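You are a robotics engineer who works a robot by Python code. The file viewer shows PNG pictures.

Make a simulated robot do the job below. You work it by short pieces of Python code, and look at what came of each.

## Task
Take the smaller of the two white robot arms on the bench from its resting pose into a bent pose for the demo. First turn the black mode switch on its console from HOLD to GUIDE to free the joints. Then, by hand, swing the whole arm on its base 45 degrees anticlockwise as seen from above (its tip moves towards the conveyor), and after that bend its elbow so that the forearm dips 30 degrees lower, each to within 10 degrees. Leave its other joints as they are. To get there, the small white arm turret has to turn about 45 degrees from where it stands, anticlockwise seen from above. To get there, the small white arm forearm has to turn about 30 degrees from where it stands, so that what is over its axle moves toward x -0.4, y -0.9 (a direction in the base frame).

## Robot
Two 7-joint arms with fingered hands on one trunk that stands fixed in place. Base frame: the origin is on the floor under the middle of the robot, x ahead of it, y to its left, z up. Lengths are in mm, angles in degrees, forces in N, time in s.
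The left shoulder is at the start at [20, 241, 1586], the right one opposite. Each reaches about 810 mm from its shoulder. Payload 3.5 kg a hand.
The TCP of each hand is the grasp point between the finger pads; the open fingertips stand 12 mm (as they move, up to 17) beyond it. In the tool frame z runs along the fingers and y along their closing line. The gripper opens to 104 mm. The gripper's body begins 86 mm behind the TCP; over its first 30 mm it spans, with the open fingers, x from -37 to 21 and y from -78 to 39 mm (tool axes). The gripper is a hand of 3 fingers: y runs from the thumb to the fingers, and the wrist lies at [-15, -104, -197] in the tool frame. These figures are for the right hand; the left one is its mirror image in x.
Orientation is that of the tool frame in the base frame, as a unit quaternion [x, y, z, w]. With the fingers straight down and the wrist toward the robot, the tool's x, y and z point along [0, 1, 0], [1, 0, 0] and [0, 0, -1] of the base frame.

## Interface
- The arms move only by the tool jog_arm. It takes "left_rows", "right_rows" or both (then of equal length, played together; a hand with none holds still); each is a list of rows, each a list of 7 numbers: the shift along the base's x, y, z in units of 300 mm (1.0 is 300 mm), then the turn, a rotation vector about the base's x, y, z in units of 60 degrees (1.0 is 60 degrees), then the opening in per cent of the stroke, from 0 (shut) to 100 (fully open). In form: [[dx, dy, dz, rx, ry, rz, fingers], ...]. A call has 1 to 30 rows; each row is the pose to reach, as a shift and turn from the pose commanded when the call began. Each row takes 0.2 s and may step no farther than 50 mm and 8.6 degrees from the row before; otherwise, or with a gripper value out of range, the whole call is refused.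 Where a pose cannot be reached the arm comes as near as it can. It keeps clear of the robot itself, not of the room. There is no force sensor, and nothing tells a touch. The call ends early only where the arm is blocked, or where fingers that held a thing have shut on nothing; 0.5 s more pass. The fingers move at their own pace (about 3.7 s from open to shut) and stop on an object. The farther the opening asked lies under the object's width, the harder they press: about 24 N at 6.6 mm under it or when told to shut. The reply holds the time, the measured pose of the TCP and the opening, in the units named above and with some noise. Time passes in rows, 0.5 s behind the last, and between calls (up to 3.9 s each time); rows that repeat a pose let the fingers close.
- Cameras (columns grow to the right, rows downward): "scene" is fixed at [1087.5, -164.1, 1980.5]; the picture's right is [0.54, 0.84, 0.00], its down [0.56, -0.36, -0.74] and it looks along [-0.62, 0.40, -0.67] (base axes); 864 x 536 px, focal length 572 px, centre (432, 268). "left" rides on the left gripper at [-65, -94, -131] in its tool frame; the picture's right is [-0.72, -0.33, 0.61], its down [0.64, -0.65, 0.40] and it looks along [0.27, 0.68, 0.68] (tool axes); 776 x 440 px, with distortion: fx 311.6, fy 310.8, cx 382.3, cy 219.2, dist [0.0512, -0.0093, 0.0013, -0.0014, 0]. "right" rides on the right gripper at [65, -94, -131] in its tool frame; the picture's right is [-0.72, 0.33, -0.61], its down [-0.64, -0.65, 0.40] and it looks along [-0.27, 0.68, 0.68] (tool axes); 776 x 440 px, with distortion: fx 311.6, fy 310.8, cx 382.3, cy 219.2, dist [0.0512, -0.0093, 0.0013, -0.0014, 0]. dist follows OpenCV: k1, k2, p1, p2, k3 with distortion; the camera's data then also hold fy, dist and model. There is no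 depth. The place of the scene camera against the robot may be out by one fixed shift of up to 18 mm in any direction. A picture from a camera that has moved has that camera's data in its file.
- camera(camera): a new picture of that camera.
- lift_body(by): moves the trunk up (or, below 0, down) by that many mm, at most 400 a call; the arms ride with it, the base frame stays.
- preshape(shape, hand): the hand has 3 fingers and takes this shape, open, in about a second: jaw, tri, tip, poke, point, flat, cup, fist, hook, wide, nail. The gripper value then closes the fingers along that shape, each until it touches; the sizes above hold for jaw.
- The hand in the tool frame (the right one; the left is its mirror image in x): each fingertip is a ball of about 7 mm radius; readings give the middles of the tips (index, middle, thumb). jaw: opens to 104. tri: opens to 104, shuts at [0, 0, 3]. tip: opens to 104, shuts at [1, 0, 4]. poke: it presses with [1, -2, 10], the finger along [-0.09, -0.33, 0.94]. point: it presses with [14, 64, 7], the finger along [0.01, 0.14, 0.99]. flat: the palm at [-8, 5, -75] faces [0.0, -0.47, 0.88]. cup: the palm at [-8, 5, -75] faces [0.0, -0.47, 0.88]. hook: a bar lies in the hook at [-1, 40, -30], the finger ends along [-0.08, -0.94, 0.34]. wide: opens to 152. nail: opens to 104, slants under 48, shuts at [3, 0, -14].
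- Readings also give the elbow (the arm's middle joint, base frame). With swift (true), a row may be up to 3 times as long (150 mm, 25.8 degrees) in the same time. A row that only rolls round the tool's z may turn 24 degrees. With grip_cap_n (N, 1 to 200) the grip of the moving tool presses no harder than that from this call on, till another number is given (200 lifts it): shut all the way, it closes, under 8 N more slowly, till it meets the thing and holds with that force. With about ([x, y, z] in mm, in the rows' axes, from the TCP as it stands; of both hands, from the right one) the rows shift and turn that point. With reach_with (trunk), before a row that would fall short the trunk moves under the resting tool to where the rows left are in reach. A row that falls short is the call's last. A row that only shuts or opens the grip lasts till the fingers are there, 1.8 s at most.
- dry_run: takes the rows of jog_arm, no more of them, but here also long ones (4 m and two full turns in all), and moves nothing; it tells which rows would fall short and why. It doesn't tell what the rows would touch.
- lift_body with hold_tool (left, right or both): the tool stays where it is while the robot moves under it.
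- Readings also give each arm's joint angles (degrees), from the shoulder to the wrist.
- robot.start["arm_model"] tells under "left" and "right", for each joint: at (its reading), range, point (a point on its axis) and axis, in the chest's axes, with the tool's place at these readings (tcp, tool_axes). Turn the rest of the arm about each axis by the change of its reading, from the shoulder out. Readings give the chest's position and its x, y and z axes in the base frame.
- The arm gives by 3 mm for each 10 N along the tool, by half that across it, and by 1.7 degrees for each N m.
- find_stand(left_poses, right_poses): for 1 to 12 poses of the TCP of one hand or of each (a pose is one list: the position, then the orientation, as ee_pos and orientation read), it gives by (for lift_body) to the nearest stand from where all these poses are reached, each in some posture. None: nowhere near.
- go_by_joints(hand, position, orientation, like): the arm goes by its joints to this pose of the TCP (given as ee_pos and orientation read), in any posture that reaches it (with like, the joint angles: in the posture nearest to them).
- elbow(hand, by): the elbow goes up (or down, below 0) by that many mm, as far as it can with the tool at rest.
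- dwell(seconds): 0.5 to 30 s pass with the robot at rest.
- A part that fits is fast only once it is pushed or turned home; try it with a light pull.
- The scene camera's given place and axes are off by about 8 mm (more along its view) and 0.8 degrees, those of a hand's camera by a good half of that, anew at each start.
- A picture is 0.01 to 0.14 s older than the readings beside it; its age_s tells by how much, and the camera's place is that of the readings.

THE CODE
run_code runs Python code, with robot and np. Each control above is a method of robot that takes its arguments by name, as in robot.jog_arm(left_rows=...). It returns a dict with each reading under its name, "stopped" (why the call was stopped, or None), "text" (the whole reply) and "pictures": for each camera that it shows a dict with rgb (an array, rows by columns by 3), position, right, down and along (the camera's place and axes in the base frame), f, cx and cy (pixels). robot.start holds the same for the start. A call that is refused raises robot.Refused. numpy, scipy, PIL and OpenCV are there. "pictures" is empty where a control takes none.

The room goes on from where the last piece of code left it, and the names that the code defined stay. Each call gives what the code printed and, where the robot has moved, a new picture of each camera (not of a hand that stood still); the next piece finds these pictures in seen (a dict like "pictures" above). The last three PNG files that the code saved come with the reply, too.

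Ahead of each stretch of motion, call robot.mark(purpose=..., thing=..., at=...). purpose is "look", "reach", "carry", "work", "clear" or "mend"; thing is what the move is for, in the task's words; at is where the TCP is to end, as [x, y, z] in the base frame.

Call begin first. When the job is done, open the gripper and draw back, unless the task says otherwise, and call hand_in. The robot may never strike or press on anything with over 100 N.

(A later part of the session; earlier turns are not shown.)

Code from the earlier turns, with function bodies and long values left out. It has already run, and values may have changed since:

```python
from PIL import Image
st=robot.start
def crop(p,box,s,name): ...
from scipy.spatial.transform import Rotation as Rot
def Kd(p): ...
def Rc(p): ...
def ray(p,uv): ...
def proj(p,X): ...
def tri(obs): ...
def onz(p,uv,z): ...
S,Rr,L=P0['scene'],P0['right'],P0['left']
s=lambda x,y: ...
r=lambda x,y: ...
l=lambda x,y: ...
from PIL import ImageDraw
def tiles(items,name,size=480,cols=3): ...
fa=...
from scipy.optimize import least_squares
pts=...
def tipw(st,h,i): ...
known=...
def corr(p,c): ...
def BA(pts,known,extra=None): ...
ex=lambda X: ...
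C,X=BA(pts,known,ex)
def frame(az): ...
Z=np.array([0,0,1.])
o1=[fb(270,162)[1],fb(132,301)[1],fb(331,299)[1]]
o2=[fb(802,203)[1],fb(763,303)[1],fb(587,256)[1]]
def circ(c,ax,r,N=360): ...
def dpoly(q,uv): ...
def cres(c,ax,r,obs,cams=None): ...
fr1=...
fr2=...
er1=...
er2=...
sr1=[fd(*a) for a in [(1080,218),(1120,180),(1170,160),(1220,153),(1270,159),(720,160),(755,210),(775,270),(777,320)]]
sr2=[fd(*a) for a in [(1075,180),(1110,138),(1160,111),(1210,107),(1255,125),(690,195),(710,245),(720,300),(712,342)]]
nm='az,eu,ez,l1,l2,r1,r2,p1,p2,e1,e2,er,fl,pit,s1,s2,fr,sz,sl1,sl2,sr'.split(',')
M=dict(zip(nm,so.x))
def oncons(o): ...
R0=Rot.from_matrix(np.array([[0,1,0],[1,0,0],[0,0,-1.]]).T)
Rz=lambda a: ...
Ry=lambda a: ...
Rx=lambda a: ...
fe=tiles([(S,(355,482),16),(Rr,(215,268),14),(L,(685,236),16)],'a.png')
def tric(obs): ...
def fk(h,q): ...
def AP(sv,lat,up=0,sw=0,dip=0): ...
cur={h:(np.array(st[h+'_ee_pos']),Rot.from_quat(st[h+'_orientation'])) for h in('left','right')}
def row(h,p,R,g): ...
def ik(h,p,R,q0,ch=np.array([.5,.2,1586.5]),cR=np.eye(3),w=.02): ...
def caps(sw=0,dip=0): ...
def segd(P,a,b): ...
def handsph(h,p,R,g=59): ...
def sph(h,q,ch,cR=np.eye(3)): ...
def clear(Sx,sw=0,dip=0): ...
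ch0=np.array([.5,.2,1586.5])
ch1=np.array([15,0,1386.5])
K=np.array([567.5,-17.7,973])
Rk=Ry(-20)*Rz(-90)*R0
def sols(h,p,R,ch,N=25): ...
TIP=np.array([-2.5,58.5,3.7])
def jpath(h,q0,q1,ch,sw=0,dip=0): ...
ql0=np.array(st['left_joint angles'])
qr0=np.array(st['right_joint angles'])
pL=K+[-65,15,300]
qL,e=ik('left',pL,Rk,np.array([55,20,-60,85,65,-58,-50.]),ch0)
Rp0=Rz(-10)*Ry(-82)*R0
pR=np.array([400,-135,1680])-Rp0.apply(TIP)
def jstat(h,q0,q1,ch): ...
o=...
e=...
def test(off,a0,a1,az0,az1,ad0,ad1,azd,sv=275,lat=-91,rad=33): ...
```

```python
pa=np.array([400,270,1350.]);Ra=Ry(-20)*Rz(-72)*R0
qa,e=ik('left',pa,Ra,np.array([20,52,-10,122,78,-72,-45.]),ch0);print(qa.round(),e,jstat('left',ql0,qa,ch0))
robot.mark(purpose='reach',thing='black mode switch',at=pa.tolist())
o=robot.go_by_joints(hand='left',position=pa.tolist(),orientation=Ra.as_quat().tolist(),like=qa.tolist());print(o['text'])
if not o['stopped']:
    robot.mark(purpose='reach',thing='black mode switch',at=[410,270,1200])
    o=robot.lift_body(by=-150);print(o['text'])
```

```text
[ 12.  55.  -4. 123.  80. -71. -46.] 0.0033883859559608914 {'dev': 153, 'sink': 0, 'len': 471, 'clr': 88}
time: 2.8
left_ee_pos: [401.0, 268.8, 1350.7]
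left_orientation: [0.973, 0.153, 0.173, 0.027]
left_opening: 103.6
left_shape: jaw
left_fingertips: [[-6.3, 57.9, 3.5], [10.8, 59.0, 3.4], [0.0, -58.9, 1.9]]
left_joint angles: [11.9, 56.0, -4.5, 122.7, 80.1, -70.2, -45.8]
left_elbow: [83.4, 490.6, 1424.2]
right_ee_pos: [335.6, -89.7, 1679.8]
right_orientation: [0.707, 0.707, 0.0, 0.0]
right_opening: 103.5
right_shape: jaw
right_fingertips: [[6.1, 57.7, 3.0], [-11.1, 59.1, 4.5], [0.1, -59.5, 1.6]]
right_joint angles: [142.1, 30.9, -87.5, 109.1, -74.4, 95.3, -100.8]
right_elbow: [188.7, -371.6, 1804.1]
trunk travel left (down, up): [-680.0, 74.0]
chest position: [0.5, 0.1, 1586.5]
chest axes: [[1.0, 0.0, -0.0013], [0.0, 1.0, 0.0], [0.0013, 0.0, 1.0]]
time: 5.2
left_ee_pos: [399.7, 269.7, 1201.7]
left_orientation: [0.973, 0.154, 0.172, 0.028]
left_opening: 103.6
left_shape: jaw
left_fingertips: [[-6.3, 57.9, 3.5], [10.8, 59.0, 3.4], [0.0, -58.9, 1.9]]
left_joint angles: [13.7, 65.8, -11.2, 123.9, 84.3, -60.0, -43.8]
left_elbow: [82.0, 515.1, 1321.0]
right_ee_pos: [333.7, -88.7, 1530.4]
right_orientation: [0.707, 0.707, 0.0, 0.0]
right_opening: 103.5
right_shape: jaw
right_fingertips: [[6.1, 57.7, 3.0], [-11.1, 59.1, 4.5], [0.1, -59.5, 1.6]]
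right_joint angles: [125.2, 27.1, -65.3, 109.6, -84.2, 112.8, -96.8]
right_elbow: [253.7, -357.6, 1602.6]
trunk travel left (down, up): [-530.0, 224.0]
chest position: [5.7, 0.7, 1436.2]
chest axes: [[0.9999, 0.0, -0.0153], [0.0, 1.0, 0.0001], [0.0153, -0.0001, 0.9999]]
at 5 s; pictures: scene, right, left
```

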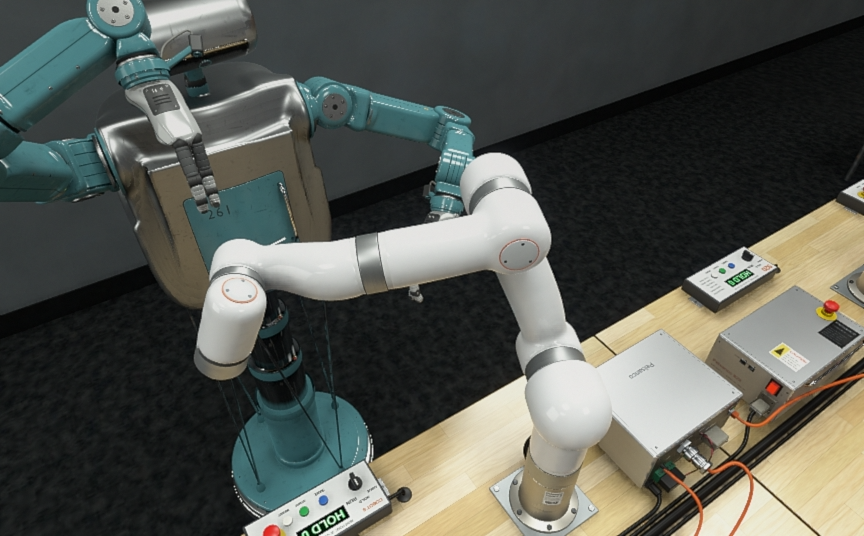

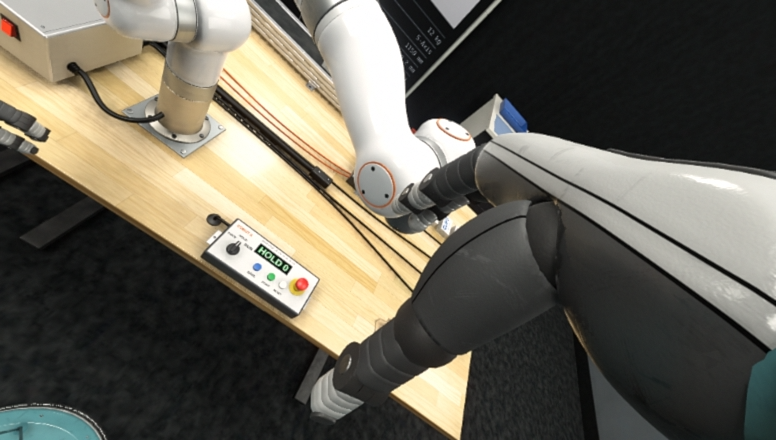

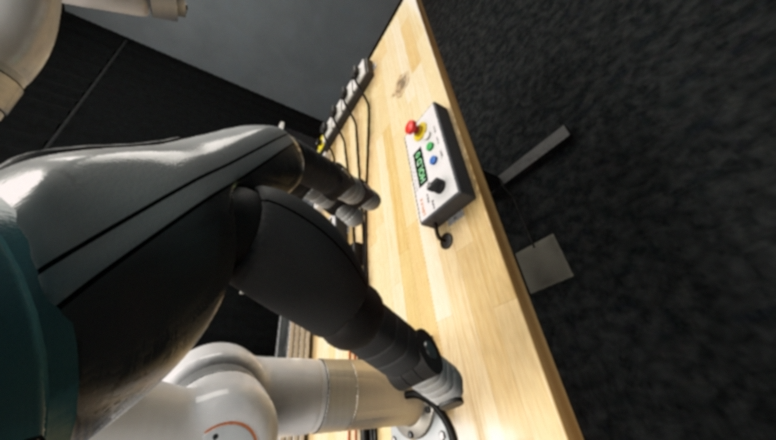

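```python
def upd(o):
    global last
    last=o
    for h in('left','right'): cur[h]=(np.array(o[h+'_ee_pos']),Rot.from_quat(o[h+'_orientation']))
upd(o)
def grab():
    for k in seen: seen[k]['name']=k
    return dict(seen)
P1=grab()
g1=tiles([(P1['left'],(438,205),45),(P1['left'],(428,140),45),(P1['right'],(240,245),45),(P1['right'],(285,285),45),(P1['right'],(176,125),55),(P1['right'],(377,185),35)],'a.png')
def marks(p,keys): print({k:proj(corr(p,C),X[k])[0].round(1).tolist() for k in keys})
marks(P1['left'],['knob','blue','green','cnl','cfl','cnr','cfr','grom']);marks(P1['right'],['knob','blue','green','cnl','cfl','cnr','cfr','grom','bnr'])
for t in (20,25,30,35):
    R=Ry(-t)*Rz(-90)*R0
    print(t,robot.dry_run(left_rows=[row('left',K+[-20,0,70],R,40),row('left',K,R,40),row('left',K,Rz(45)*R,40)])['text'])
```

```text
{'knob': [435.9, 187.9], 'blue': [429.3, 161.2], 'green': [425.9, 147.4], 'cnl': [454.9, 192.9], 'cfl': [416.2, 222.5], 'cnr': [429.7, 104.6], 'cfr': [400.6, 137.5], 'grom': [442.5, 241.9]}
{'knob': [233.4, 249.3], 'blue': [257.8, 267.0], 'green': [271.8, 276.8], 'cnl': [207.0, 251.1], 'cfl': [238.4, 219.1], 'cnr': [298.5, 314.1], 'cfr': [318.8, 278.9], 'grom': [214.6, 219.6], 'bnr': [184.4, 151.7]}
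20 every row is in reach
left fingertips at the last pose, as now bent (base frame): [[606.0, -62.0, 966.0], [618.0, -51.0, 971.0], [527.0, 25.0, 970.0]]
25 every row is in reach
left fingertips at the last pose, as now bent (base frame): [[606.0, -61.0, 966.0], [618.0, -51.0, 972.0], [527.0, 25.0, 970.0]]
30 every row is in reach
left fingertips at the last pose, as now bent (base frame): [[606.0, -61.0, 966.0], [618.0, -51.0, 973.0], [527.0, 25.0, 970.0]]
35 every row is in reach
left fingertips at the last pose, as now bent (base frame): [[607.0, -61.0, 965.0], [618.0, -51.0, 974.0], [527.0, 25.0, 970.0]]
at 5 s; pictures: scene, a.png
```

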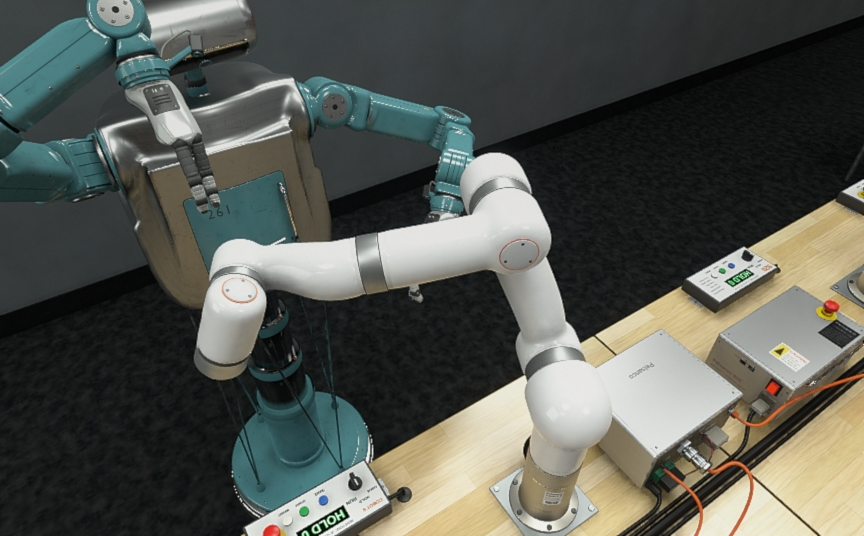

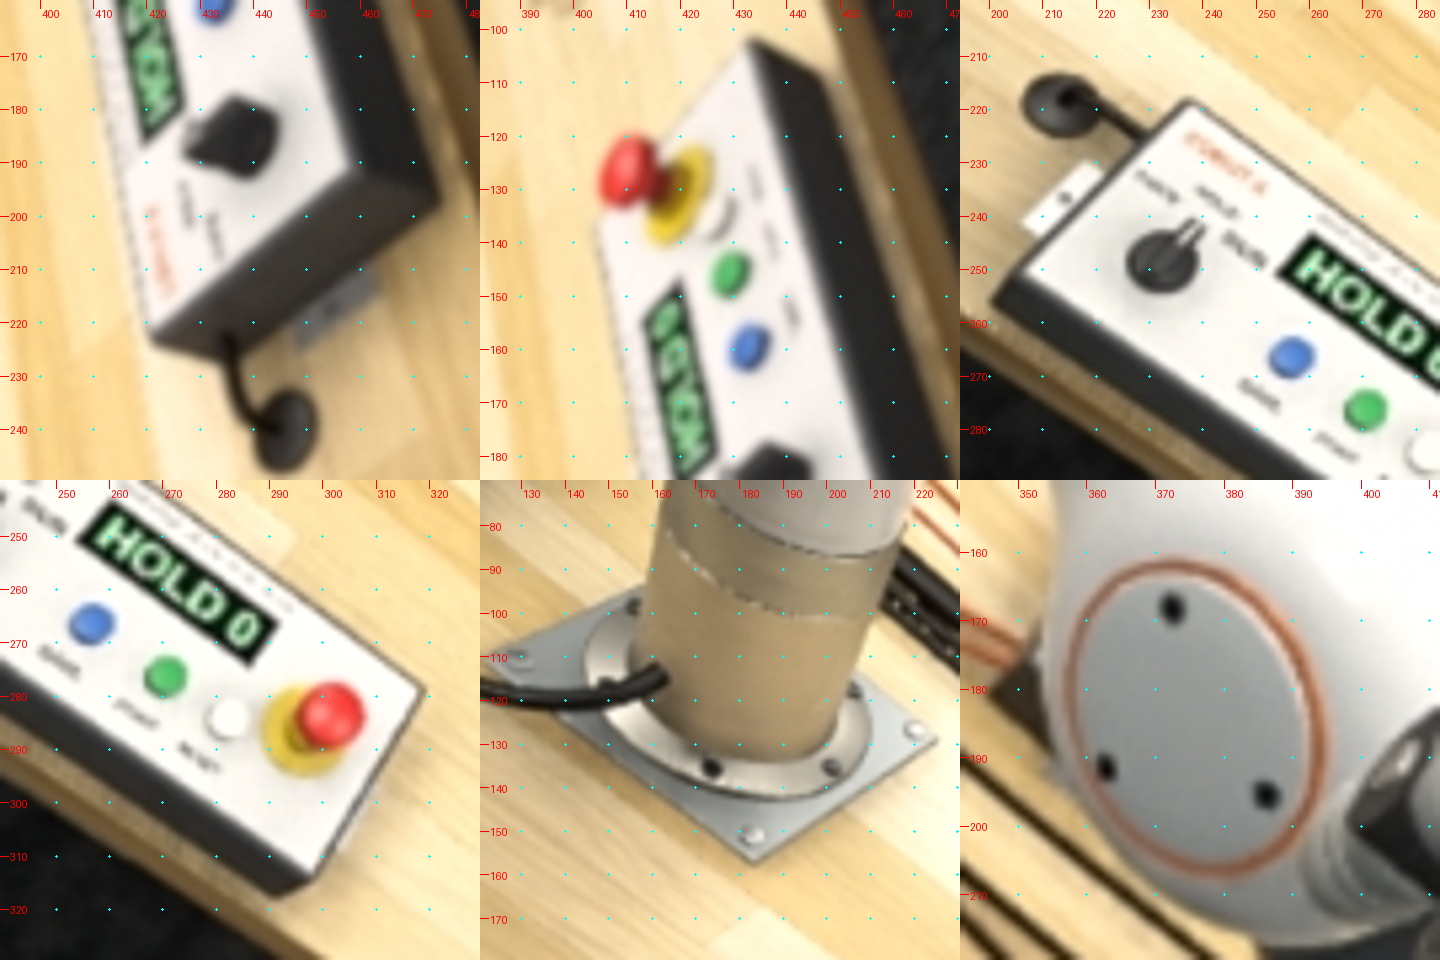

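```python
pts['blue']+=[g1(748,347),g1(1291,357)];pts['green']+=[g1(730,274),g1(1365,410)];pts['knob']+=[g1(1162,261)]
pts['cnl']+=[g1(350,171),g1(1018,272)];pts['cfl']+=[g1(149,335),g1(1187,101)];pts['cnr']+=[g1(748,42),g1(311,873)];pts['cfr']+=[g1(594,222),g1(421,690)]
pts['grom']+=[g1(286,430),g1(1058,105)];pts['bnr']+=[g1(752,835)];pts['bfr']+=[g1(915,728)];pts['f1']+=[g1(711,767)];pts['f2']+=[g1(832,767)]
pts['c1']=[fa(1164,640),g1(1172,608)];pts['c2']=[fa(1246,797),g1(1266,795)];pts['c3']=[fa(1130,757),g1(1105,768)]
C0,X0=C,X
C,X=BA(pts,known,ex)
print('bar front top',tric([fe(288,295),fe(832,143),fe(1100,132)]))
print('line inner',tric([fe(230,195),fe(772,207),fe(1200,205),g1(1179,246)]))
```

```text
cost 24.292874167042402
scene [-15.9   10.42 -10.16   0.42   0.23  -0.12]
right [-0.    2.13  7.08 -0.19 -0.67  0.21]
left [-0.7   3.47 -1.5  -0.14 -0.22  0.3 ]
blue [560.3 -75.1 958.3] [1.5 1.6 2.1] [[-0.0, -0.0], [-0.1, -0.2], [-0.0, 0.2], [-0.0, 0.0], [0.2, 0.2]]
green [ 560.3 -113.1  958.1] [1.6 1.7 2.1] [[0.2, 0.0], [-0.1, 0.0], [-0.0, 0.2], [-0.1, -0.1], [0.4, 0.1]]
white [ 560.5 -145.5  958.7] [1.8 1.8 2.6] [[0.0, 0.0], [0.0, -0.0]]
knob [562.4 -10.6 956.6] [1.4 1.5 2.4] [[0.0, -0.0], [-0.0, -0.3], [0.0, -0.1], [-0.0, 0.3]]
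cnl [528.1  25.9 953.3] [1.3 1.4 2.1] [[-0.4, 0.2], [-0.5, 0.0], [-0.5, -0.1], [0.4, -0.1], [0.3, 0.1]]
cfl [626.2  26.6 957.9] [1.4 1.5 2.1] [[0.5, 0.5], [-0.7, -0.3], [0.2, 0.1], [-0.2, -0.5], [0.0, 0.3]]
cnr [ 528.3 -214.   953.1] [1.8 1.9 2.1] [[-0.0, -0.3], [0.1, -0.4], [-0.3, 0.1], [0.1, 0.4]]
cfr [ 626.8 -211.5  957.8] [2.  2.1 2.1] [[-0.2, -0.4], [0.3, -0.1], [-0.2, -0.0], [-0.1, -0.2]]
grom [612.6  65.3 916.7] [1.4 1.5 2.3] [[-0.4, -0.3], [-0.1, 0.0], [0.0, 0.2], [0.1, 0.7], [0.7, 0.0]]
bnr [703.9 220.  923.8] [1.5 1.4 2.8] [[0.1, -0.1], [-0.6, -0.2], [0.0, -0.5], [0.3, 0.2]]
bfr [831.2 220.1 923.9] [2.1 1.8 2.9] [[-0.0, 0.1], [-0.4, 0.3], [0.2, 0.4]]
bnl [704.1 347.1 923.8] [1.8 1.6 2.9] [[-0.1, -0.2], [0.2, -0.2]]
f1 [716.  255.9 932.2] [1.6 1.4 2.8] [[0.4, -0.1], [-0.0, -0.1], [0.3, -0.1], [0.0, 0.4]]
f2 [766.3 224.8 932.2] [1.6 1.6 2.8] [[0.0, -0.1], [-0.1, 0.1], [-0.0, 0.1], [0.3, -0.1]]
w1 [ 547.4 -100.1 1512.5] [1.8 1.3 1.4] [[-0.2, 0.0], [-0.1, -0.2]]
w2 [ 560.3 -121.9 1518.4] [1.9 1.3 1.5] [[-0.1, 0.0], [-0.1, -0.1]]
w3 [ 573.  -101.6 1508.5] [1.9 1.3 1.5] [[0.0, -0.0], [0.0, 0.0]]
c1 [ 452.9  -63.1 1484.4] [2.3 1.3 2.6] [[-0.1, -0.1], [0.1, 0.1]]
c2 [ 442.3  -87.  1481.1] [2.3 1.4 2.7] [[-0.1, -0.2], [0.1, 0.1]]
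c3 [ 448.4  -72.4 1459.9] [2.4 1.4 2.9] [[-0.1, -0.2], [0.1, 0.1]]
bar front top (array([577.8, -11.3, 973.1]), [[-0.3, 0.1], [-0.0, -0.2], [-0.1, 0.1]])
line inner (array([563.8, -11.2, 975.3]), [[0.1, 0.2], [-0.3, 0.1], [0.3, -0.3], [-0.1, -0.1]])
at 5 s; pictures: none, as the robot has not moved
```

```python
from scipy.spatial.transform import Slerp
K=np.array([562.5,-11,973.])
Rk=Ry(-18)*Rz(-90)*R0
def bez(P,t):
    P=[np.array(p,float) for p in P]
    while len(P)>1: P=[a+(b-a)*t for a,b in zip(P[:-1],P[1:])]
    return P[0]
def ease(N,k=.5):
    t=np.arange(1,N+1)/N; return (1-k)*t+k*(1-np.cos(np.pi*t))/2
def curve(h,ctrl,R1,g,N,p0=None,Rs=None):
    p0=cur[h][0] if p0 is None else p0; Rs=cur[h][1] if Rs is None else Rs
    sl=Slerp([0,1],Rot.concatenate([Rs,R1]))
    return [(bez([p0]+list(ctrl),t),sl(min(t,1)),g) for t in ease(N)]
def rows_of(h,ps):
    rows=[row(h,*p) for p in ps]; a=np.diff(np.vstack([np.zeros(7),rows]),axis=0)
    print('max step',(np.linalg.norm(a[:,:3],axis=1).max()*300).round(1),(np.linalg.norm(a[:,3:6],axis=1).max()*60).round(1),len(rows))
    return [[float(v) for v in r_] for r_ in rows]
def brief(o,h): print(o['stopped'],[ (k,o[k]) for k in o if k.startswith(h) or k.startswith('chest p') or 'short' in k])
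pre=K+[-5,0,45]
ps=curve('left',[[470,100,1130],[545,-8,1075],pre],Rk,34,13)
print([round(clear(handsph('left',p,R.as_matrix()))) for p,R,g in ps])
rows=rows_of('left',ps)
t_=robot.dry_run(left_rows=rows+[row('left',K,Rk,34),row('left',K,Rz(45)*Rk,34)])['text'];print(t_)
if t_.startswith('every'):
    robot.mark(purpose='reach',thing='black mode switch',at=pre.tolist())
    o=robot.jog_arm(left_rows=rows);upd(o);brief(o,'left')
```

```text
[161, 157, 156, 152, 154, 162, 174, 178, 176, 179, 181, 185, 189]
max step 43.3 1.8 13
every row is in reach
left fingertips at the last pose, as now bent (base frame): [[600.0, -55.0, 967.0], [613.0, -44.0, 971.0], [521.0, 31.0, 969.0]]
None [('left_ee_pos', [557.0, -10.0, 1018.2]), ('left_orientation', [0.987, 0.0, 0.159, -0.002]), ('left_opening', 35.9), ('left_shape', 'jaw'), ('left_fingertips', [[-6.3, 24.0, 4.1], [10.9, 24.0, 3.8], [0.1, -25.9, 2.9]]), ('left_joint angles', [50.6, 1.4, -48.7, 46.7, 63.6, -53.6, -74.2]), ('left_elbow', [267.5, 227.7, 1253.9]), ("left joints allow a turn about the tool's z of", [10.0, -70.0]), ('chest position', [6.0, 0.8, 1436.1])]
at 8 s; pictures: scene, left
```

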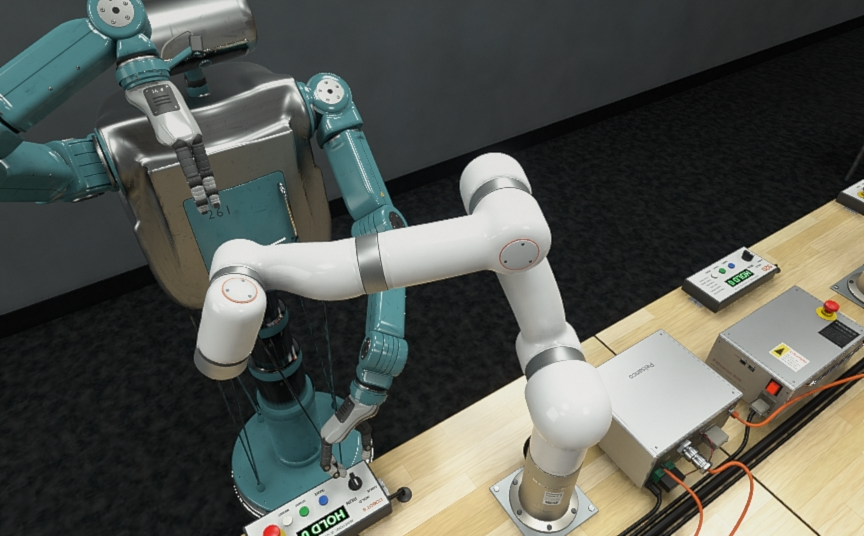

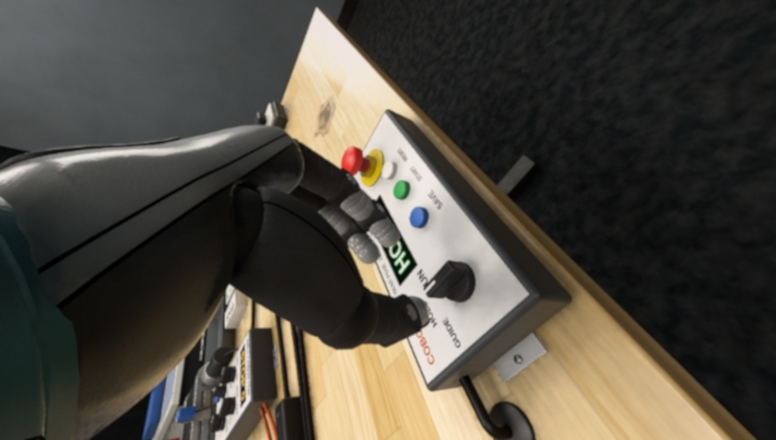

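```python
P2=grab(); st2=last
g2=tiles([(P2['left'],(450,280),35),(P2['left'],(410,203),35),(P2['left'],(480,340),60),(P2['left'],(395,275),60),(P2['scene'],(350,465),35),(P2['left'],(385,135),35)],'a.png')
marks(P2['left'],['knob','blue','green','cnl','cfl','cnr','cfr','grom'])
for i in range(3): print(proj(corr(P2['left'],C),tipw(last,'left',i)),proj(corr(P2['scene'],C),tipw(last,'left',i)))
print(proj(corr(P2['left'],C),[[577.8,-11.3,974],[563.8,-11.2,975.3],[548,-11,975]]))
```

```text
{'knob': [460.0, 284.2], 'blue': [419.8, 217.9], 'green': [402.3, 189.9], 'cnl': [537.8, 298.7], 'cfl': [429.4, 389.8], 'cnr': [386.2, 111.3], 'cfr': [343.4, 184.7], 'grom': [516.1, 436.4]}
[[388.3585018  236.62138341]] [[338.06650966 469.87845602]]
[[367.87566313 253.94910935]] [[341.73101033 475.30405806]]
[[411.77274725 314.00082317]] [[363.71598127 457.71215313]]
[[427.4692944  296.5170631 ]
 [438.28704682 282.87497053]
 [453.58701598 266.62737571]]
at 8 s; pictures: a.png
```

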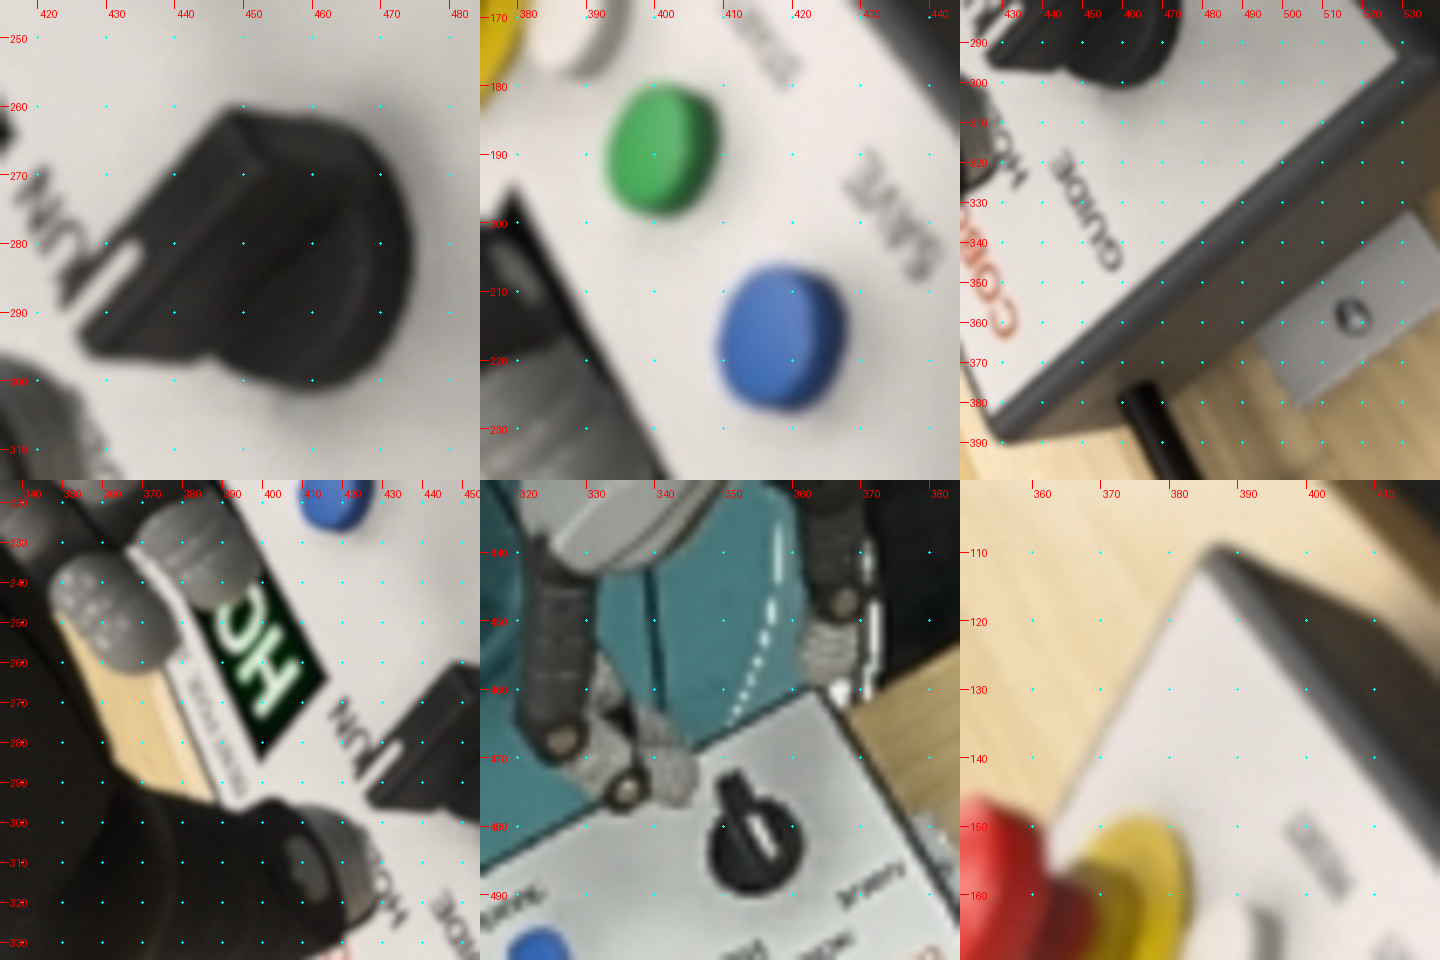

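```python
pts['blue']+=[g2(775,337)];pts['green']+=[g2(657,150)]
pts['cnl']+=[g2(1403,56)];pts['cfl']+=[g2(992,421)];pts['cnr']+=[g2(1205,558)]
pts['li']=[fe(230,195),fe(772,207),fe(1200,205),g1(1179,246),g2(134,245)]
pts['lf']=[fe(285,290),fe(832,143),fe(1100,132),g2(68,318)]
pts['lr']=[fe(180,103),g2(235,117)]
known2=known+[(tipw(st2,'left',1),g2(674,782)),(tipw(st2,'left',2),g2(828,668)),(tipw(st2,'left',0),g2(222,575)),(tipw(st2,'left',1),g2(140,640))]
C,X=BA(pts,known2,ex)
```

```text
cost 39.668844786599806
scene [-16.79  10.75 -12.88   0.39   0.24   0.03]
right [ 1.61  2.37  5.67 -0.24 -0.58  0.18]
left [-0.58  3.47 -5.49 -0.05 -0.3   0.18]
blue [560.6 -77.8 958.5] [0.9 1.  1.2] [[0.0, 0.0], [-0.1, -0.2], [-0.1, 0.3], [-0.4, 0.1], [0.3, 0.2], [0.1, -0.1]]
green [ 560.6 -115.9  958.7] [0.9 1.1 1.2] [[0.2, 0.1], [-0.0, -0.1], [-0.1, 0.3], [-0.4, 0.0], [0.5, 0.1], [0.2, -0.2]]
white [ 560.8 -148.4  959.6] [1.1 1.1 1.9] [[-0.0, -0.0], [-0.0, 0.0]]
knob [562.7 -13.2 956.8] [0.9 1.  1.7] [[0.1, -0.0], [-0.0, -0.3], [-0.0, -0.0], [0.1, 0.4]]
cnl [528.2  23.2 953.7] [0.8 0.8 1.1] [[-0.6, 0.0], [-0.4, 0.0], [-0.4, -0.2], [-0.4, -0.5], [0.5, 0.2], [0.2, 0.2]]
cfl [626.9  24.6 957.3] [0.9 0.8 1.2] [[0.9, 0.5], [-0.9, -0.4], [-0.0, 0.4], [-0.2, -0.6], [-0.1, 0.3], [-0.2, -0.2]]
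cnr [ 527.8 -217.2  953.8] [1.  1.2 1.1] [[-0.3, -0.4], [0.1, -0.2], [-0.4, 0.2], [0.1, 0.7], [0.2, 0.4]]
cfr [ 627.7 -215.2  957.3] [1.3 1.3 1.3] [[-0.1, -0.3], [0.3, 0.1], [-0.0, 0.2], [0.1, -0.1]]
grom [613.3  63.1 915.6] [1.  0.9 1.5] [[-0.2, -0.1], [-0.2, -0.0], [-0.0, 0.3], [-0.1, 0.3], [0.6, 0.2]]
bnr [704.9 217.9 922.9] [1.2 1.  2. ] [[0.3, -0.1], [-0.7, -0.2], [0.2, -0.5], [0.3, 0.4]]
bfr [833.  218.3 923. ] [1.7 1.2 2.1] [[-0.0, -0.1], [-0.3, 0.3], [0.2, 0.4]]
bnl [705.2 345.5 922.9] [1.5 1.3 2.1] [[-0.2, -0.3], [0.3, -0.3]]
f1 [717.  253.9 931.6] [1.2 1.  1.9] [[0.6, -0.2], [-0.1, -0.1], [0.5, -0.1], [0.1, 0.5]]
f2 [767.4 222.6 931.5] [1.2 1.  1.9] [[0.3, -0.2], [-0.1, 0.1], [0.2, 0.0], [0.4, 0.0]]
w1 [ 547.9 -101.9 1513.6] [1.5 0.9 1.3] [[-0.2, 0.1], [-0.2, -0.2]]
w2 [ 560.8 -123.8 1519.5] [1.6 1.  1.3] [[-0.2, 0.0], [-0.2, -0.2]]
w3 [ 573.5 -103.5 1509.6] [1.5 1.  1.3] [[-0.0, 0.0], [-0.0, -0.0]]
c1 [ 452.5  -64.6 1486.2] [2.  1.1 2.5] [[-0.2, -0.3], [0.2, 0.2]]
c2 [ 441.9  -88.6 1482.9] [2.  1.2 2.5] [[-0.2, -0.3], [0.1, 0.2]]
c3 [ 448.1  -74.  1461.7] [2.1 1.1 2.8] [[-0.2, -0.3], [0.2, 0.2]]
li [564.4 -13.5 976.2] [0.9 0.9 1.2] [[0.3, -0.0], [-0.2, -0.2], [-0.1, -0.4], [0.1, -0.4], [0.2, -0.3]]
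lf [577.4 -14.5 974.5] [0.9 0.9 1.2] [[-0.6, -0.1], [0.1, 0.0], [0.5, 0.0], [0.0, 0.4]]
lr [548.1 -14.7 975.5] [0.9 1.  1.2] [[-0.9, -0.2], [0.0, 0.3]]
at 8 s; pictures: none, as the robot has not moved
```

```python
KA=np.array([563,-13.8,974.]); Kg=np.array([562.5,-14.5,974.])
ps=curve('left',[Kg+[0,0,22],Kg],Rk,26,5)+[(Kg,Rk,0)]
robot.mark(purpose='reach',thing='black mode switch',at=Kg.tolist())
o=robot.jog_arm(left_rows=rows_of('left',ps),grip_cap_n=15);upd(o);brief(o,'left')
```

```text
max step 11.4 0.1 6
None [('left_ee_pos', [563.2, -16.1, 971.7]), ('left_orientation', [0.988, 0.003, 0.154, 0.003]), ('left_opening', 6.6), ('left_shape', 'jaw'), ('left_fingertips', [[-5.6, 9.7, 3.3], [10.5, 9.8, 2.6], [0.2, -9.7, 2.2]]), ('left_joint angles', [55.0, -8.7, -43.5, 19.3, 71.1, -46.5, -94.5]), ('left_elbow', [278.6, 174.5, 1279.3]), ("left joints allow a turn about the tool's z of", [0.0, -70.0]), ('chest position', [6.1, -1.0, 1435.6])]
at 11 s; pictures: scene, left
```

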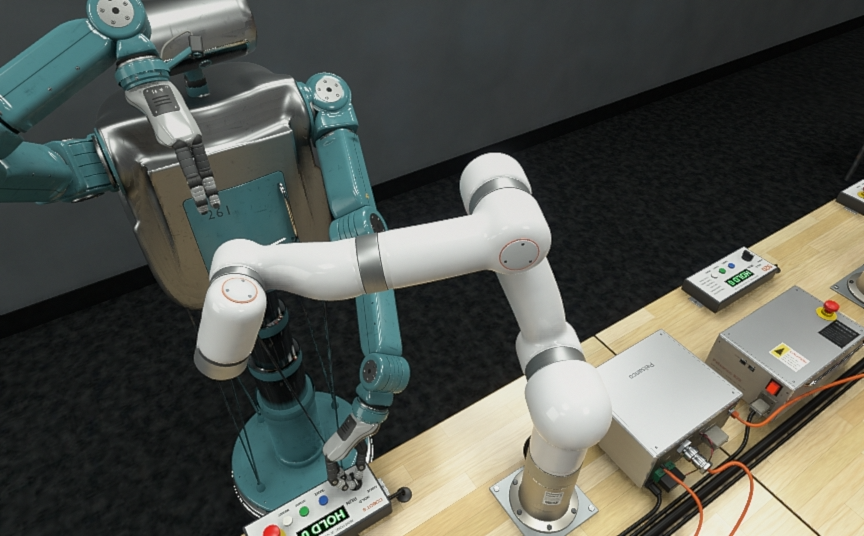

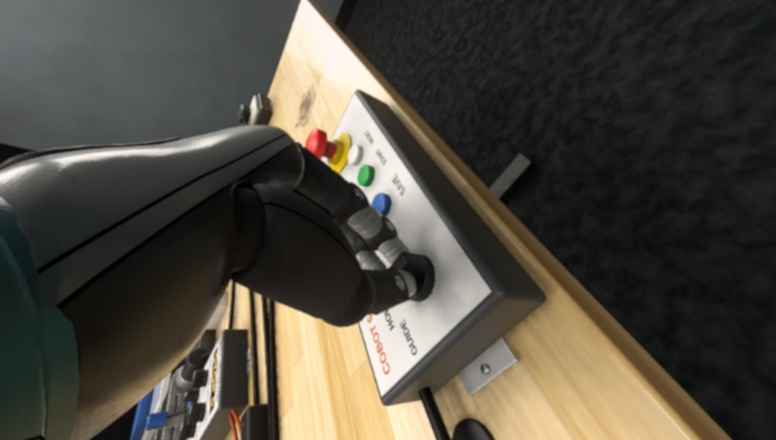

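```python
axk=np.array([-.04,0,1.]);axk/=np.linalg.norm(axk)
rows=[[0,0,0]+[float(v) for v in axk*42*t/60]+[0] for t in ease(9)]
t_=robot.dry_run(left_rows=rows)['text'];print(t_)
if t_.startswith('every'):
    robot.mark(purpose='work',thing='black mode switch',at=cur['left'][0].tolist())
    o=robot.jog_arm(left_rows=rows);upd(o);brief(o,'left')
```

```text
every row is in reach
left fingertips at the last pose, as now bent (base frame): [[566.0, -25.0, 967.0], [578.0, -15.0, 973.0], [557.0, -7.0, 970.0]]
None [('left_ee_pos', [563.4, -17.7, 972.8]), ('left_orientation', [0.923, 0.353, 0.146, -0.037]), ('left_opening', 5.0), ('left_shape', 'jaw'), ('left_fingertips', [[-6.3, 7.8, 4.1], [11.8, 10.0, 4.1], [0.2, -9.7, 2.2]]), ('left_joint angles', [45.4, -1.4, -58.7, 50.0, 21.0, -40.2, -2.6]), ('left_elbow', [247.1, 209.7, 1229.0]), ("left joints allow a turn about the tool's z of", [30.0, -40.0]), ('chest position', [4.9, -1.4, 1435.4])]
at 13 s; pictures: scene, left
```

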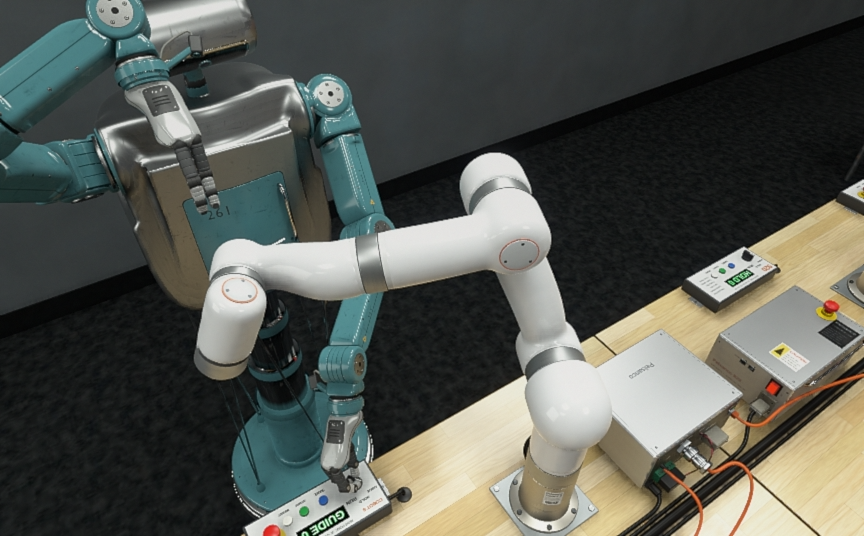

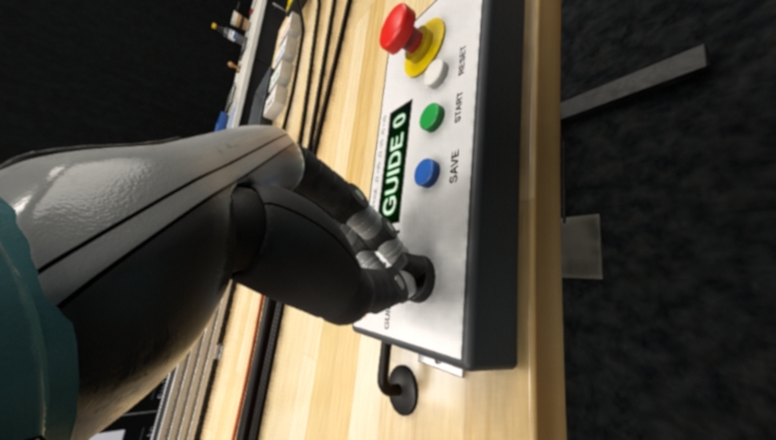

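```python
p0,Rl=cur['left']; pe=np.array([450,70,1100.])
ps=[(p0,Rl,26)]+curve('left',[p0+[0,0,60],p0+[-30,15,100],pe],Rl,100,7)
ps[1]=(ps[1][0],Rl,30);ps[2]=(ps[2][0],Rl,36)
rows=rows_of('left',ps)
t_=robot.dry_run(left_rows=rows)['text'];print(t_)
if t_.startswith('every'):
    robot.mark(purpose='clear',thing='black mode switch',at=pe.tolist())
    o=robot.jog_arm(left_rows=rows);upd(o);brief(o,'left');brief(o,'right')
```

```text
max step 38.7 0.0 8
every row is in reach
left fingertips at the last pose, as now bent (base frame): [[452.0, 63.0, 1094.0], [465.0, 73.0, 1099.0], [444.0, 80.0, 1097.0]]
None [('left_ee_pos', [450.0, 72.6, 1099.4]), ('left_orientation', [0.922, 0.355, 0.147, -0.037]), ('left_opening', 96.3), ('left_shape', 'jaw'), ('left_fingertips', [[-6.4, 59.2, 3.2], [11.0, 58.0, 5.0], [1.0, -58.7, 1.7]]), ('left_joint angles', [35.1, 26.1, -52.6, 113.2, 22.1, -74.3, 7.2]), ('left_elbow', [198.9, 352.9, 1210.1]), ("left joints allow a turn about the tool's z of", [200.0, -90.0]), ('chest position', [5.2, 0.0, 1436.4])]
None [('right_ee_pos', [336.1, -88.4, 1530.1]), ('right_orientation', [0.707, 0.707, 0.0, 0.0]), ('right_opening', 103.5), ('right_shape', 'jaw'), ('right_fingertips', [[6.1, 57.7, 3.0], [-11.1, 59.1, 4.5], [0.1, -59.5, 1.6]]), ('right_joint angles', [125.2, 27.1, -65.4, 109.6, -84.1, 112.8, -96.8]), ('right_elbow', [248.1, -355.2, 1600.9]), ('chest position', [5.2, 0.0, 1436.4])]
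at 16 s; pictures: scene, left
```

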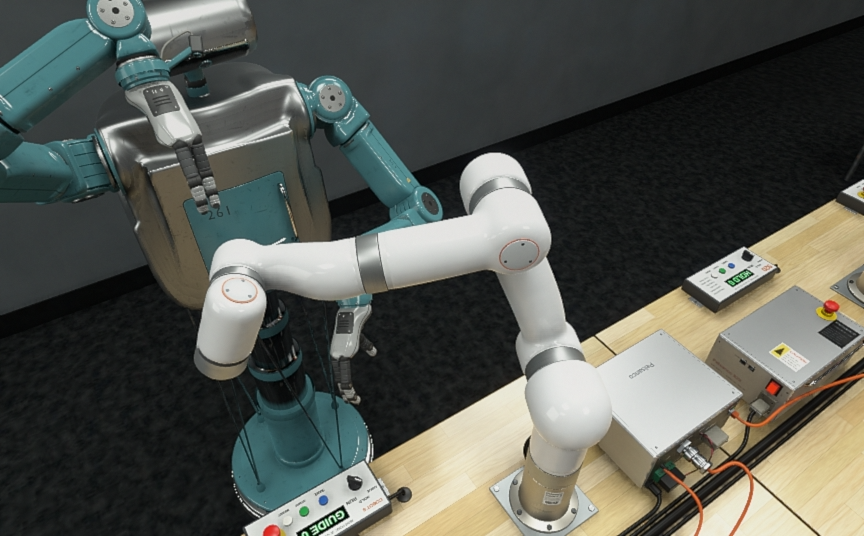

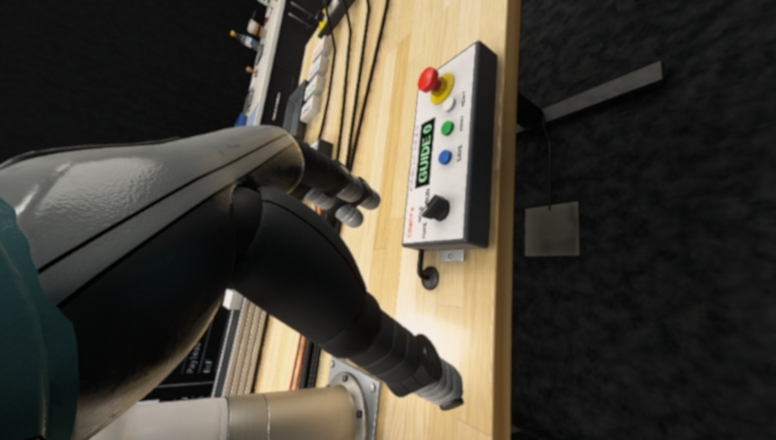

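```python
P3=grab()
Sc,Rcx,Lc=corr(S,C),corr(Rr,C),corr(L,C); B=(X['bfr']+X['bnl'])/2
def res(x):
    az,eu,ez,l1,l2,r1,r2,p1,p2, e1,e2,er, fl,pit,s1,s2,fr, sz,sl1,sl2,sr=x
    u,n=frame(az); E=np.array([B[0],B[1],ez])+u*eu
    o=[]
    for i in range(3):
        a=np.radians(p1+120*i); o+=list(2*(proj(Sc,E+n*l1+r1*(np.cos(a)*Z+np.sin(a)*u))[0]-o1[i]))
        a=np.radians(p2+120*i); o+=list(2*(proj(Lc,E+n*l2+r2*(np.cos(a)*Z+np.sin(a)*u))[0]-o2[i]))
    o+=cres(E+n*e1,n,er,er1)+cres(E+n*e2,n,er,er2)
    d=u*np.cos(np.radians(pit))+Z*np.sin(np.radians(pit))
    o+=cres(E+n*fl+d*s1,d,fr,fr1)+cres(E+n*fl+d*s2,d,fr,fr2)
    Sh=np.array([B[0],B[1],sz])
    o+=cres(Sh+n*sl1,n,sr,sr1)+cres(Sh+n*sl2,n,sr,sr2)
    return o
so=least_squares(res,[M[k] for k in nm]); M=dict(zip(nm,so.x)); print(B,so.cost,{k:round(float(v),1) for k,v in M.items()})
u,n=frame(M['az']);E=AP(0,0); d0=AP(1,0)-E; w0=AP(0,0,1)-E
cap=(X['c1']+X['c2']+X['c3'])/3; capl=[(cap-E)@v for v in (d0,n,w0)];print(cap,capl)
def push(sw,back=8):
    t=np.clip(sw/45,0,1); R=Rz(-14+18*t)*Ry(-(24+22*t))*R0
    return AP(capl[0],capl[1]-back,capl[2]-2,sw)-R.apply(TIP),R,100
pp,Rp,_=push(0,24)
ps=curve('right',[pp],Rp,100,6)
rows=rows_of('right',ps)
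print(robot.dry_run(right_rows=rows+[row('right',*push(a)) for a in np.linspace(0,46,20)])['text'])
for p,R,g in ps: print((p+R.apply(TIP)).round())
tiles([(P3['scene'],(355,488),25),(P3['left'],(432,210),30)],'a.png',cols=2)
```

```text
[769.07935172 281.89564783 922.93471941] 22.306630258788353 {'az': -115.2, 'eu': 103.2, 'ez': 1519.3, 'l1': -30.2, 'l2': -215.7, 'r1': 18.7, 'r2': 19.9, 'p1': -6.1, 'p2': 66.8, 'e1': -115.7, 'e2': -139.5, 'er': 44.9, 'fl': -66.8, 'pit': -6.8, 's1': 172.0, 's2': 199.7, 'fr': 38.1, 'sz': 1228.8, 'sl1': -45.6, 'sl2': -72.2, 'sr': 53.7}
[ 447.48209984  -75.73115065 1476.90521244] [np.float64(359.9551357667241), np.float64(-138.40804272045045), np.float64(0.03948335503501191)]
max step 19.3 5.8 6
every row is in reach
right fingertips at the last pose, as now bent (base frame): [[793.0, -193.0, 1475.0], [796.0, -210.0, 1475.0], [712.0, -204.0, 1391.0]]
[ 399.  -88. 1520.]
[ 405.  -84. 1512.]
[ 412.  -78. 1501.]
[ 418.  -73. 1490.]
[ 423.  -68. 1481.]
[ 426.  -65. 1475.]
at 19 s; pictures: scene, a.png
```

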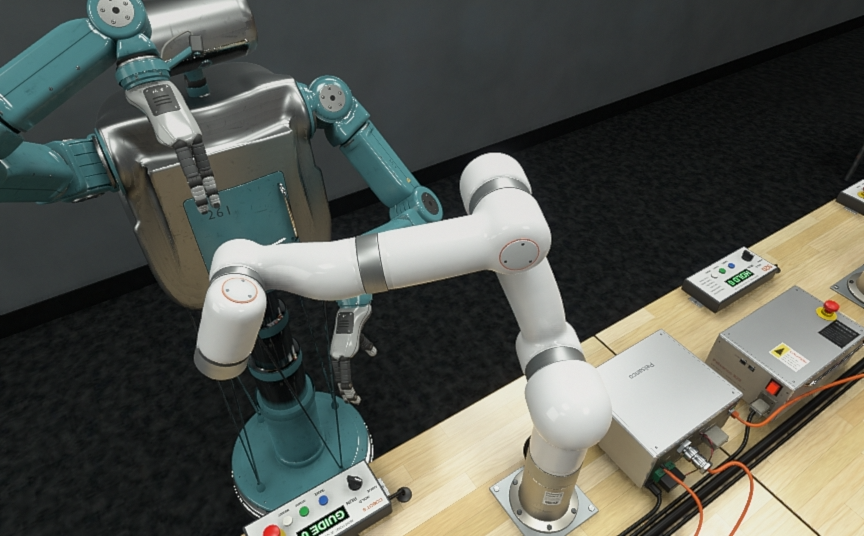

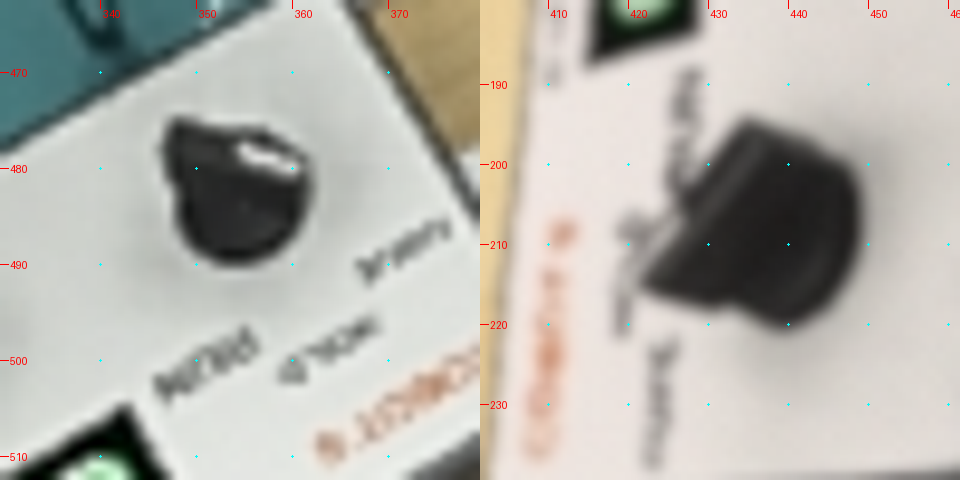

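```python
robot.mark(purpose='reach',thing='small white arm forearm',at=pp.tolist())
o=robot.jog_arm(right_rows=rows,grip_cap_n=200);upd(o);brief(o,'right')
if not o['stopped'] and np.linalg.norm(cur['right'][0]-pp)<6:
    ps=[push(0,16),push(0,9)]+[push(a) for a in (1,2.3,4,6,8,10,12,14,16,17.8,19.2,20)]
    robot.mark(purpose='work',thing='small white arm turret',at=ps[-1][0].tolist())
    o=robot.jog_arm(right_rows=rows_of('right',ps));upd(o);brief(o,'right');print(ps[-1][0])
```

```text
None [('right_ee_pos', [372.6, -50.5, 1454.8]), ('right_orientation', [0.77, 0.602, 0.129, 0.166]), ('right_opening', 103.8), ('right_shape', 'jaw'), ('right_fingertips', [[6.1, 57.7, 3.0], [-11.1, 59.1, 4.5], [0.1, -59.5, 1.6]]), ('right_joint angles', [140.5, 15.3, -96.6, 125.3, -99.7, 100.0, -62.0]), ('right_elbow', [225.5, -291.4, 1661.5]), ("right joints allow a turn about the tool's z of", [260.0, -80.0]), ('chest position', [5.8, -0.2, 1436.7])]
max step 17.5 1.3 14
None [('right_ee_pos', [529.1, -155.8, 1445.6]), ('right_orientation', [0.712, 0.639, 0.195, 0.214]), ('right_opening', 104.0), ('right_shape', 'jaw'), ('right_fingertips', [[6.1, 57.7, 3.0], [-10.5, 61.7, 4.5], [0.1, -59.5, 1.6]]), ('right_joint angles', [130.1, 38.2, -111.9, 119.8, -134.0, 76.4, -83.4]), ('right_elbow', [230.1, -409.7, 1588.8]), ("right joints allow a turn about the tool's z of", [290.0, -60.0]), ('chest position', [4.7, -1.1, 1436.5])]
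[ 531.10393783 -155.40724545 1445.47014059]
at 24 s; pictures: scene, right
```

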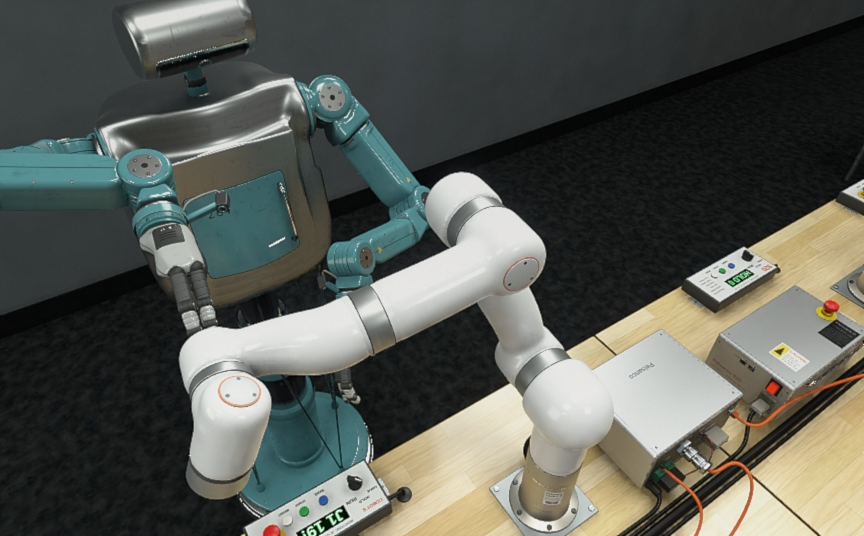

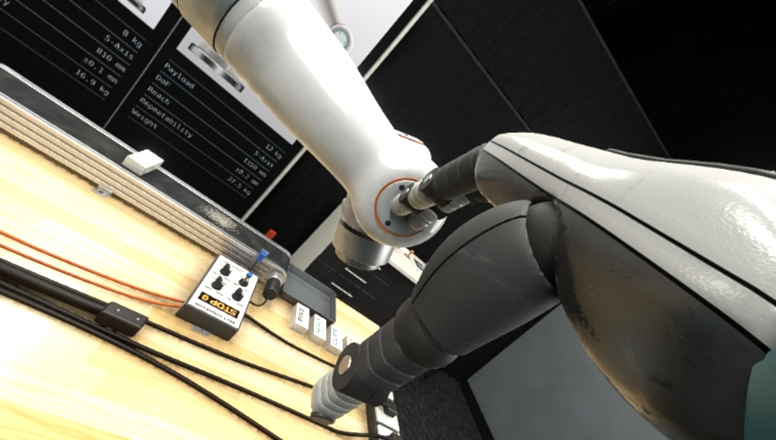

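```python
P4=grab()
P4['left']=robot.camera(camera='left')['pictures']['left'];P4['left']['name']='left'
def rotax(P,c,ax,a): return Rot.from_rotvec(np.array(ax)*np.radians(a)).apply(P-c)+c
Sh0=np.array([B[0],B[1],M['sz']]); W0=AP(capl[0],0)
ecap=np.array([E+n*M['l1']+M['r1']*(np.cos(a)*Z+np.sin(a)*u) for a in np.radians(M['p1']+120*np.arange(3))])
wtop=np.array([X['w1'],X['w2'],X['w3']]); wcap=np.array([X['c1'],X['c2'],X['c3']])
def mv(P,j1,j2=0,j3=0,j4=0,j5=0):
    P=rotax(P,W0,n,j5);P=rotax(P,AP(0,M['fl']),d0,j4);P=rotax(P,E,n,j3);P=rotax(P,Sh0,n,j2);return rotax(P,B,Z,j1)
def overlay(p,j,name,sc=2):
    im=Image.fromarray(p['rgb'].astype(np.uint8));im=im.resize((im.width*sc,im.height*sc),Image.BICUBIC);d=ImageDraw.Draw(im);pc=corr(p,C)
    G=[ecap,wtop,wcap]
    for P in G:
        for x,y in (proj(pc,mv(P,*j))+.5)*sc: d.ellipse([x-4,y-4,x+4,y+4],outline='red')
    for P in (circ(E+n*M['e1'],n,M['er'],50),circ(AP(M['s1'],M['fl']),d0,M['fr'],50),circ(AP(M['s2'],M['fl']),d0,M['fr'],50)):
        for x,y in (proj(pc,mv(P,*j[:3]))+.5)*sc: d.ellipse([x-1,y-1,x+1,y+1],fill='blue')
    im.save(name)
overlay(P4['scene'],(19.3,0,0),'a.png')
tiles([(P4['left'],(428,152),45)],'b.png',cols=1)
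```

```text
at 26 s; pictures: a.png, b.png
```

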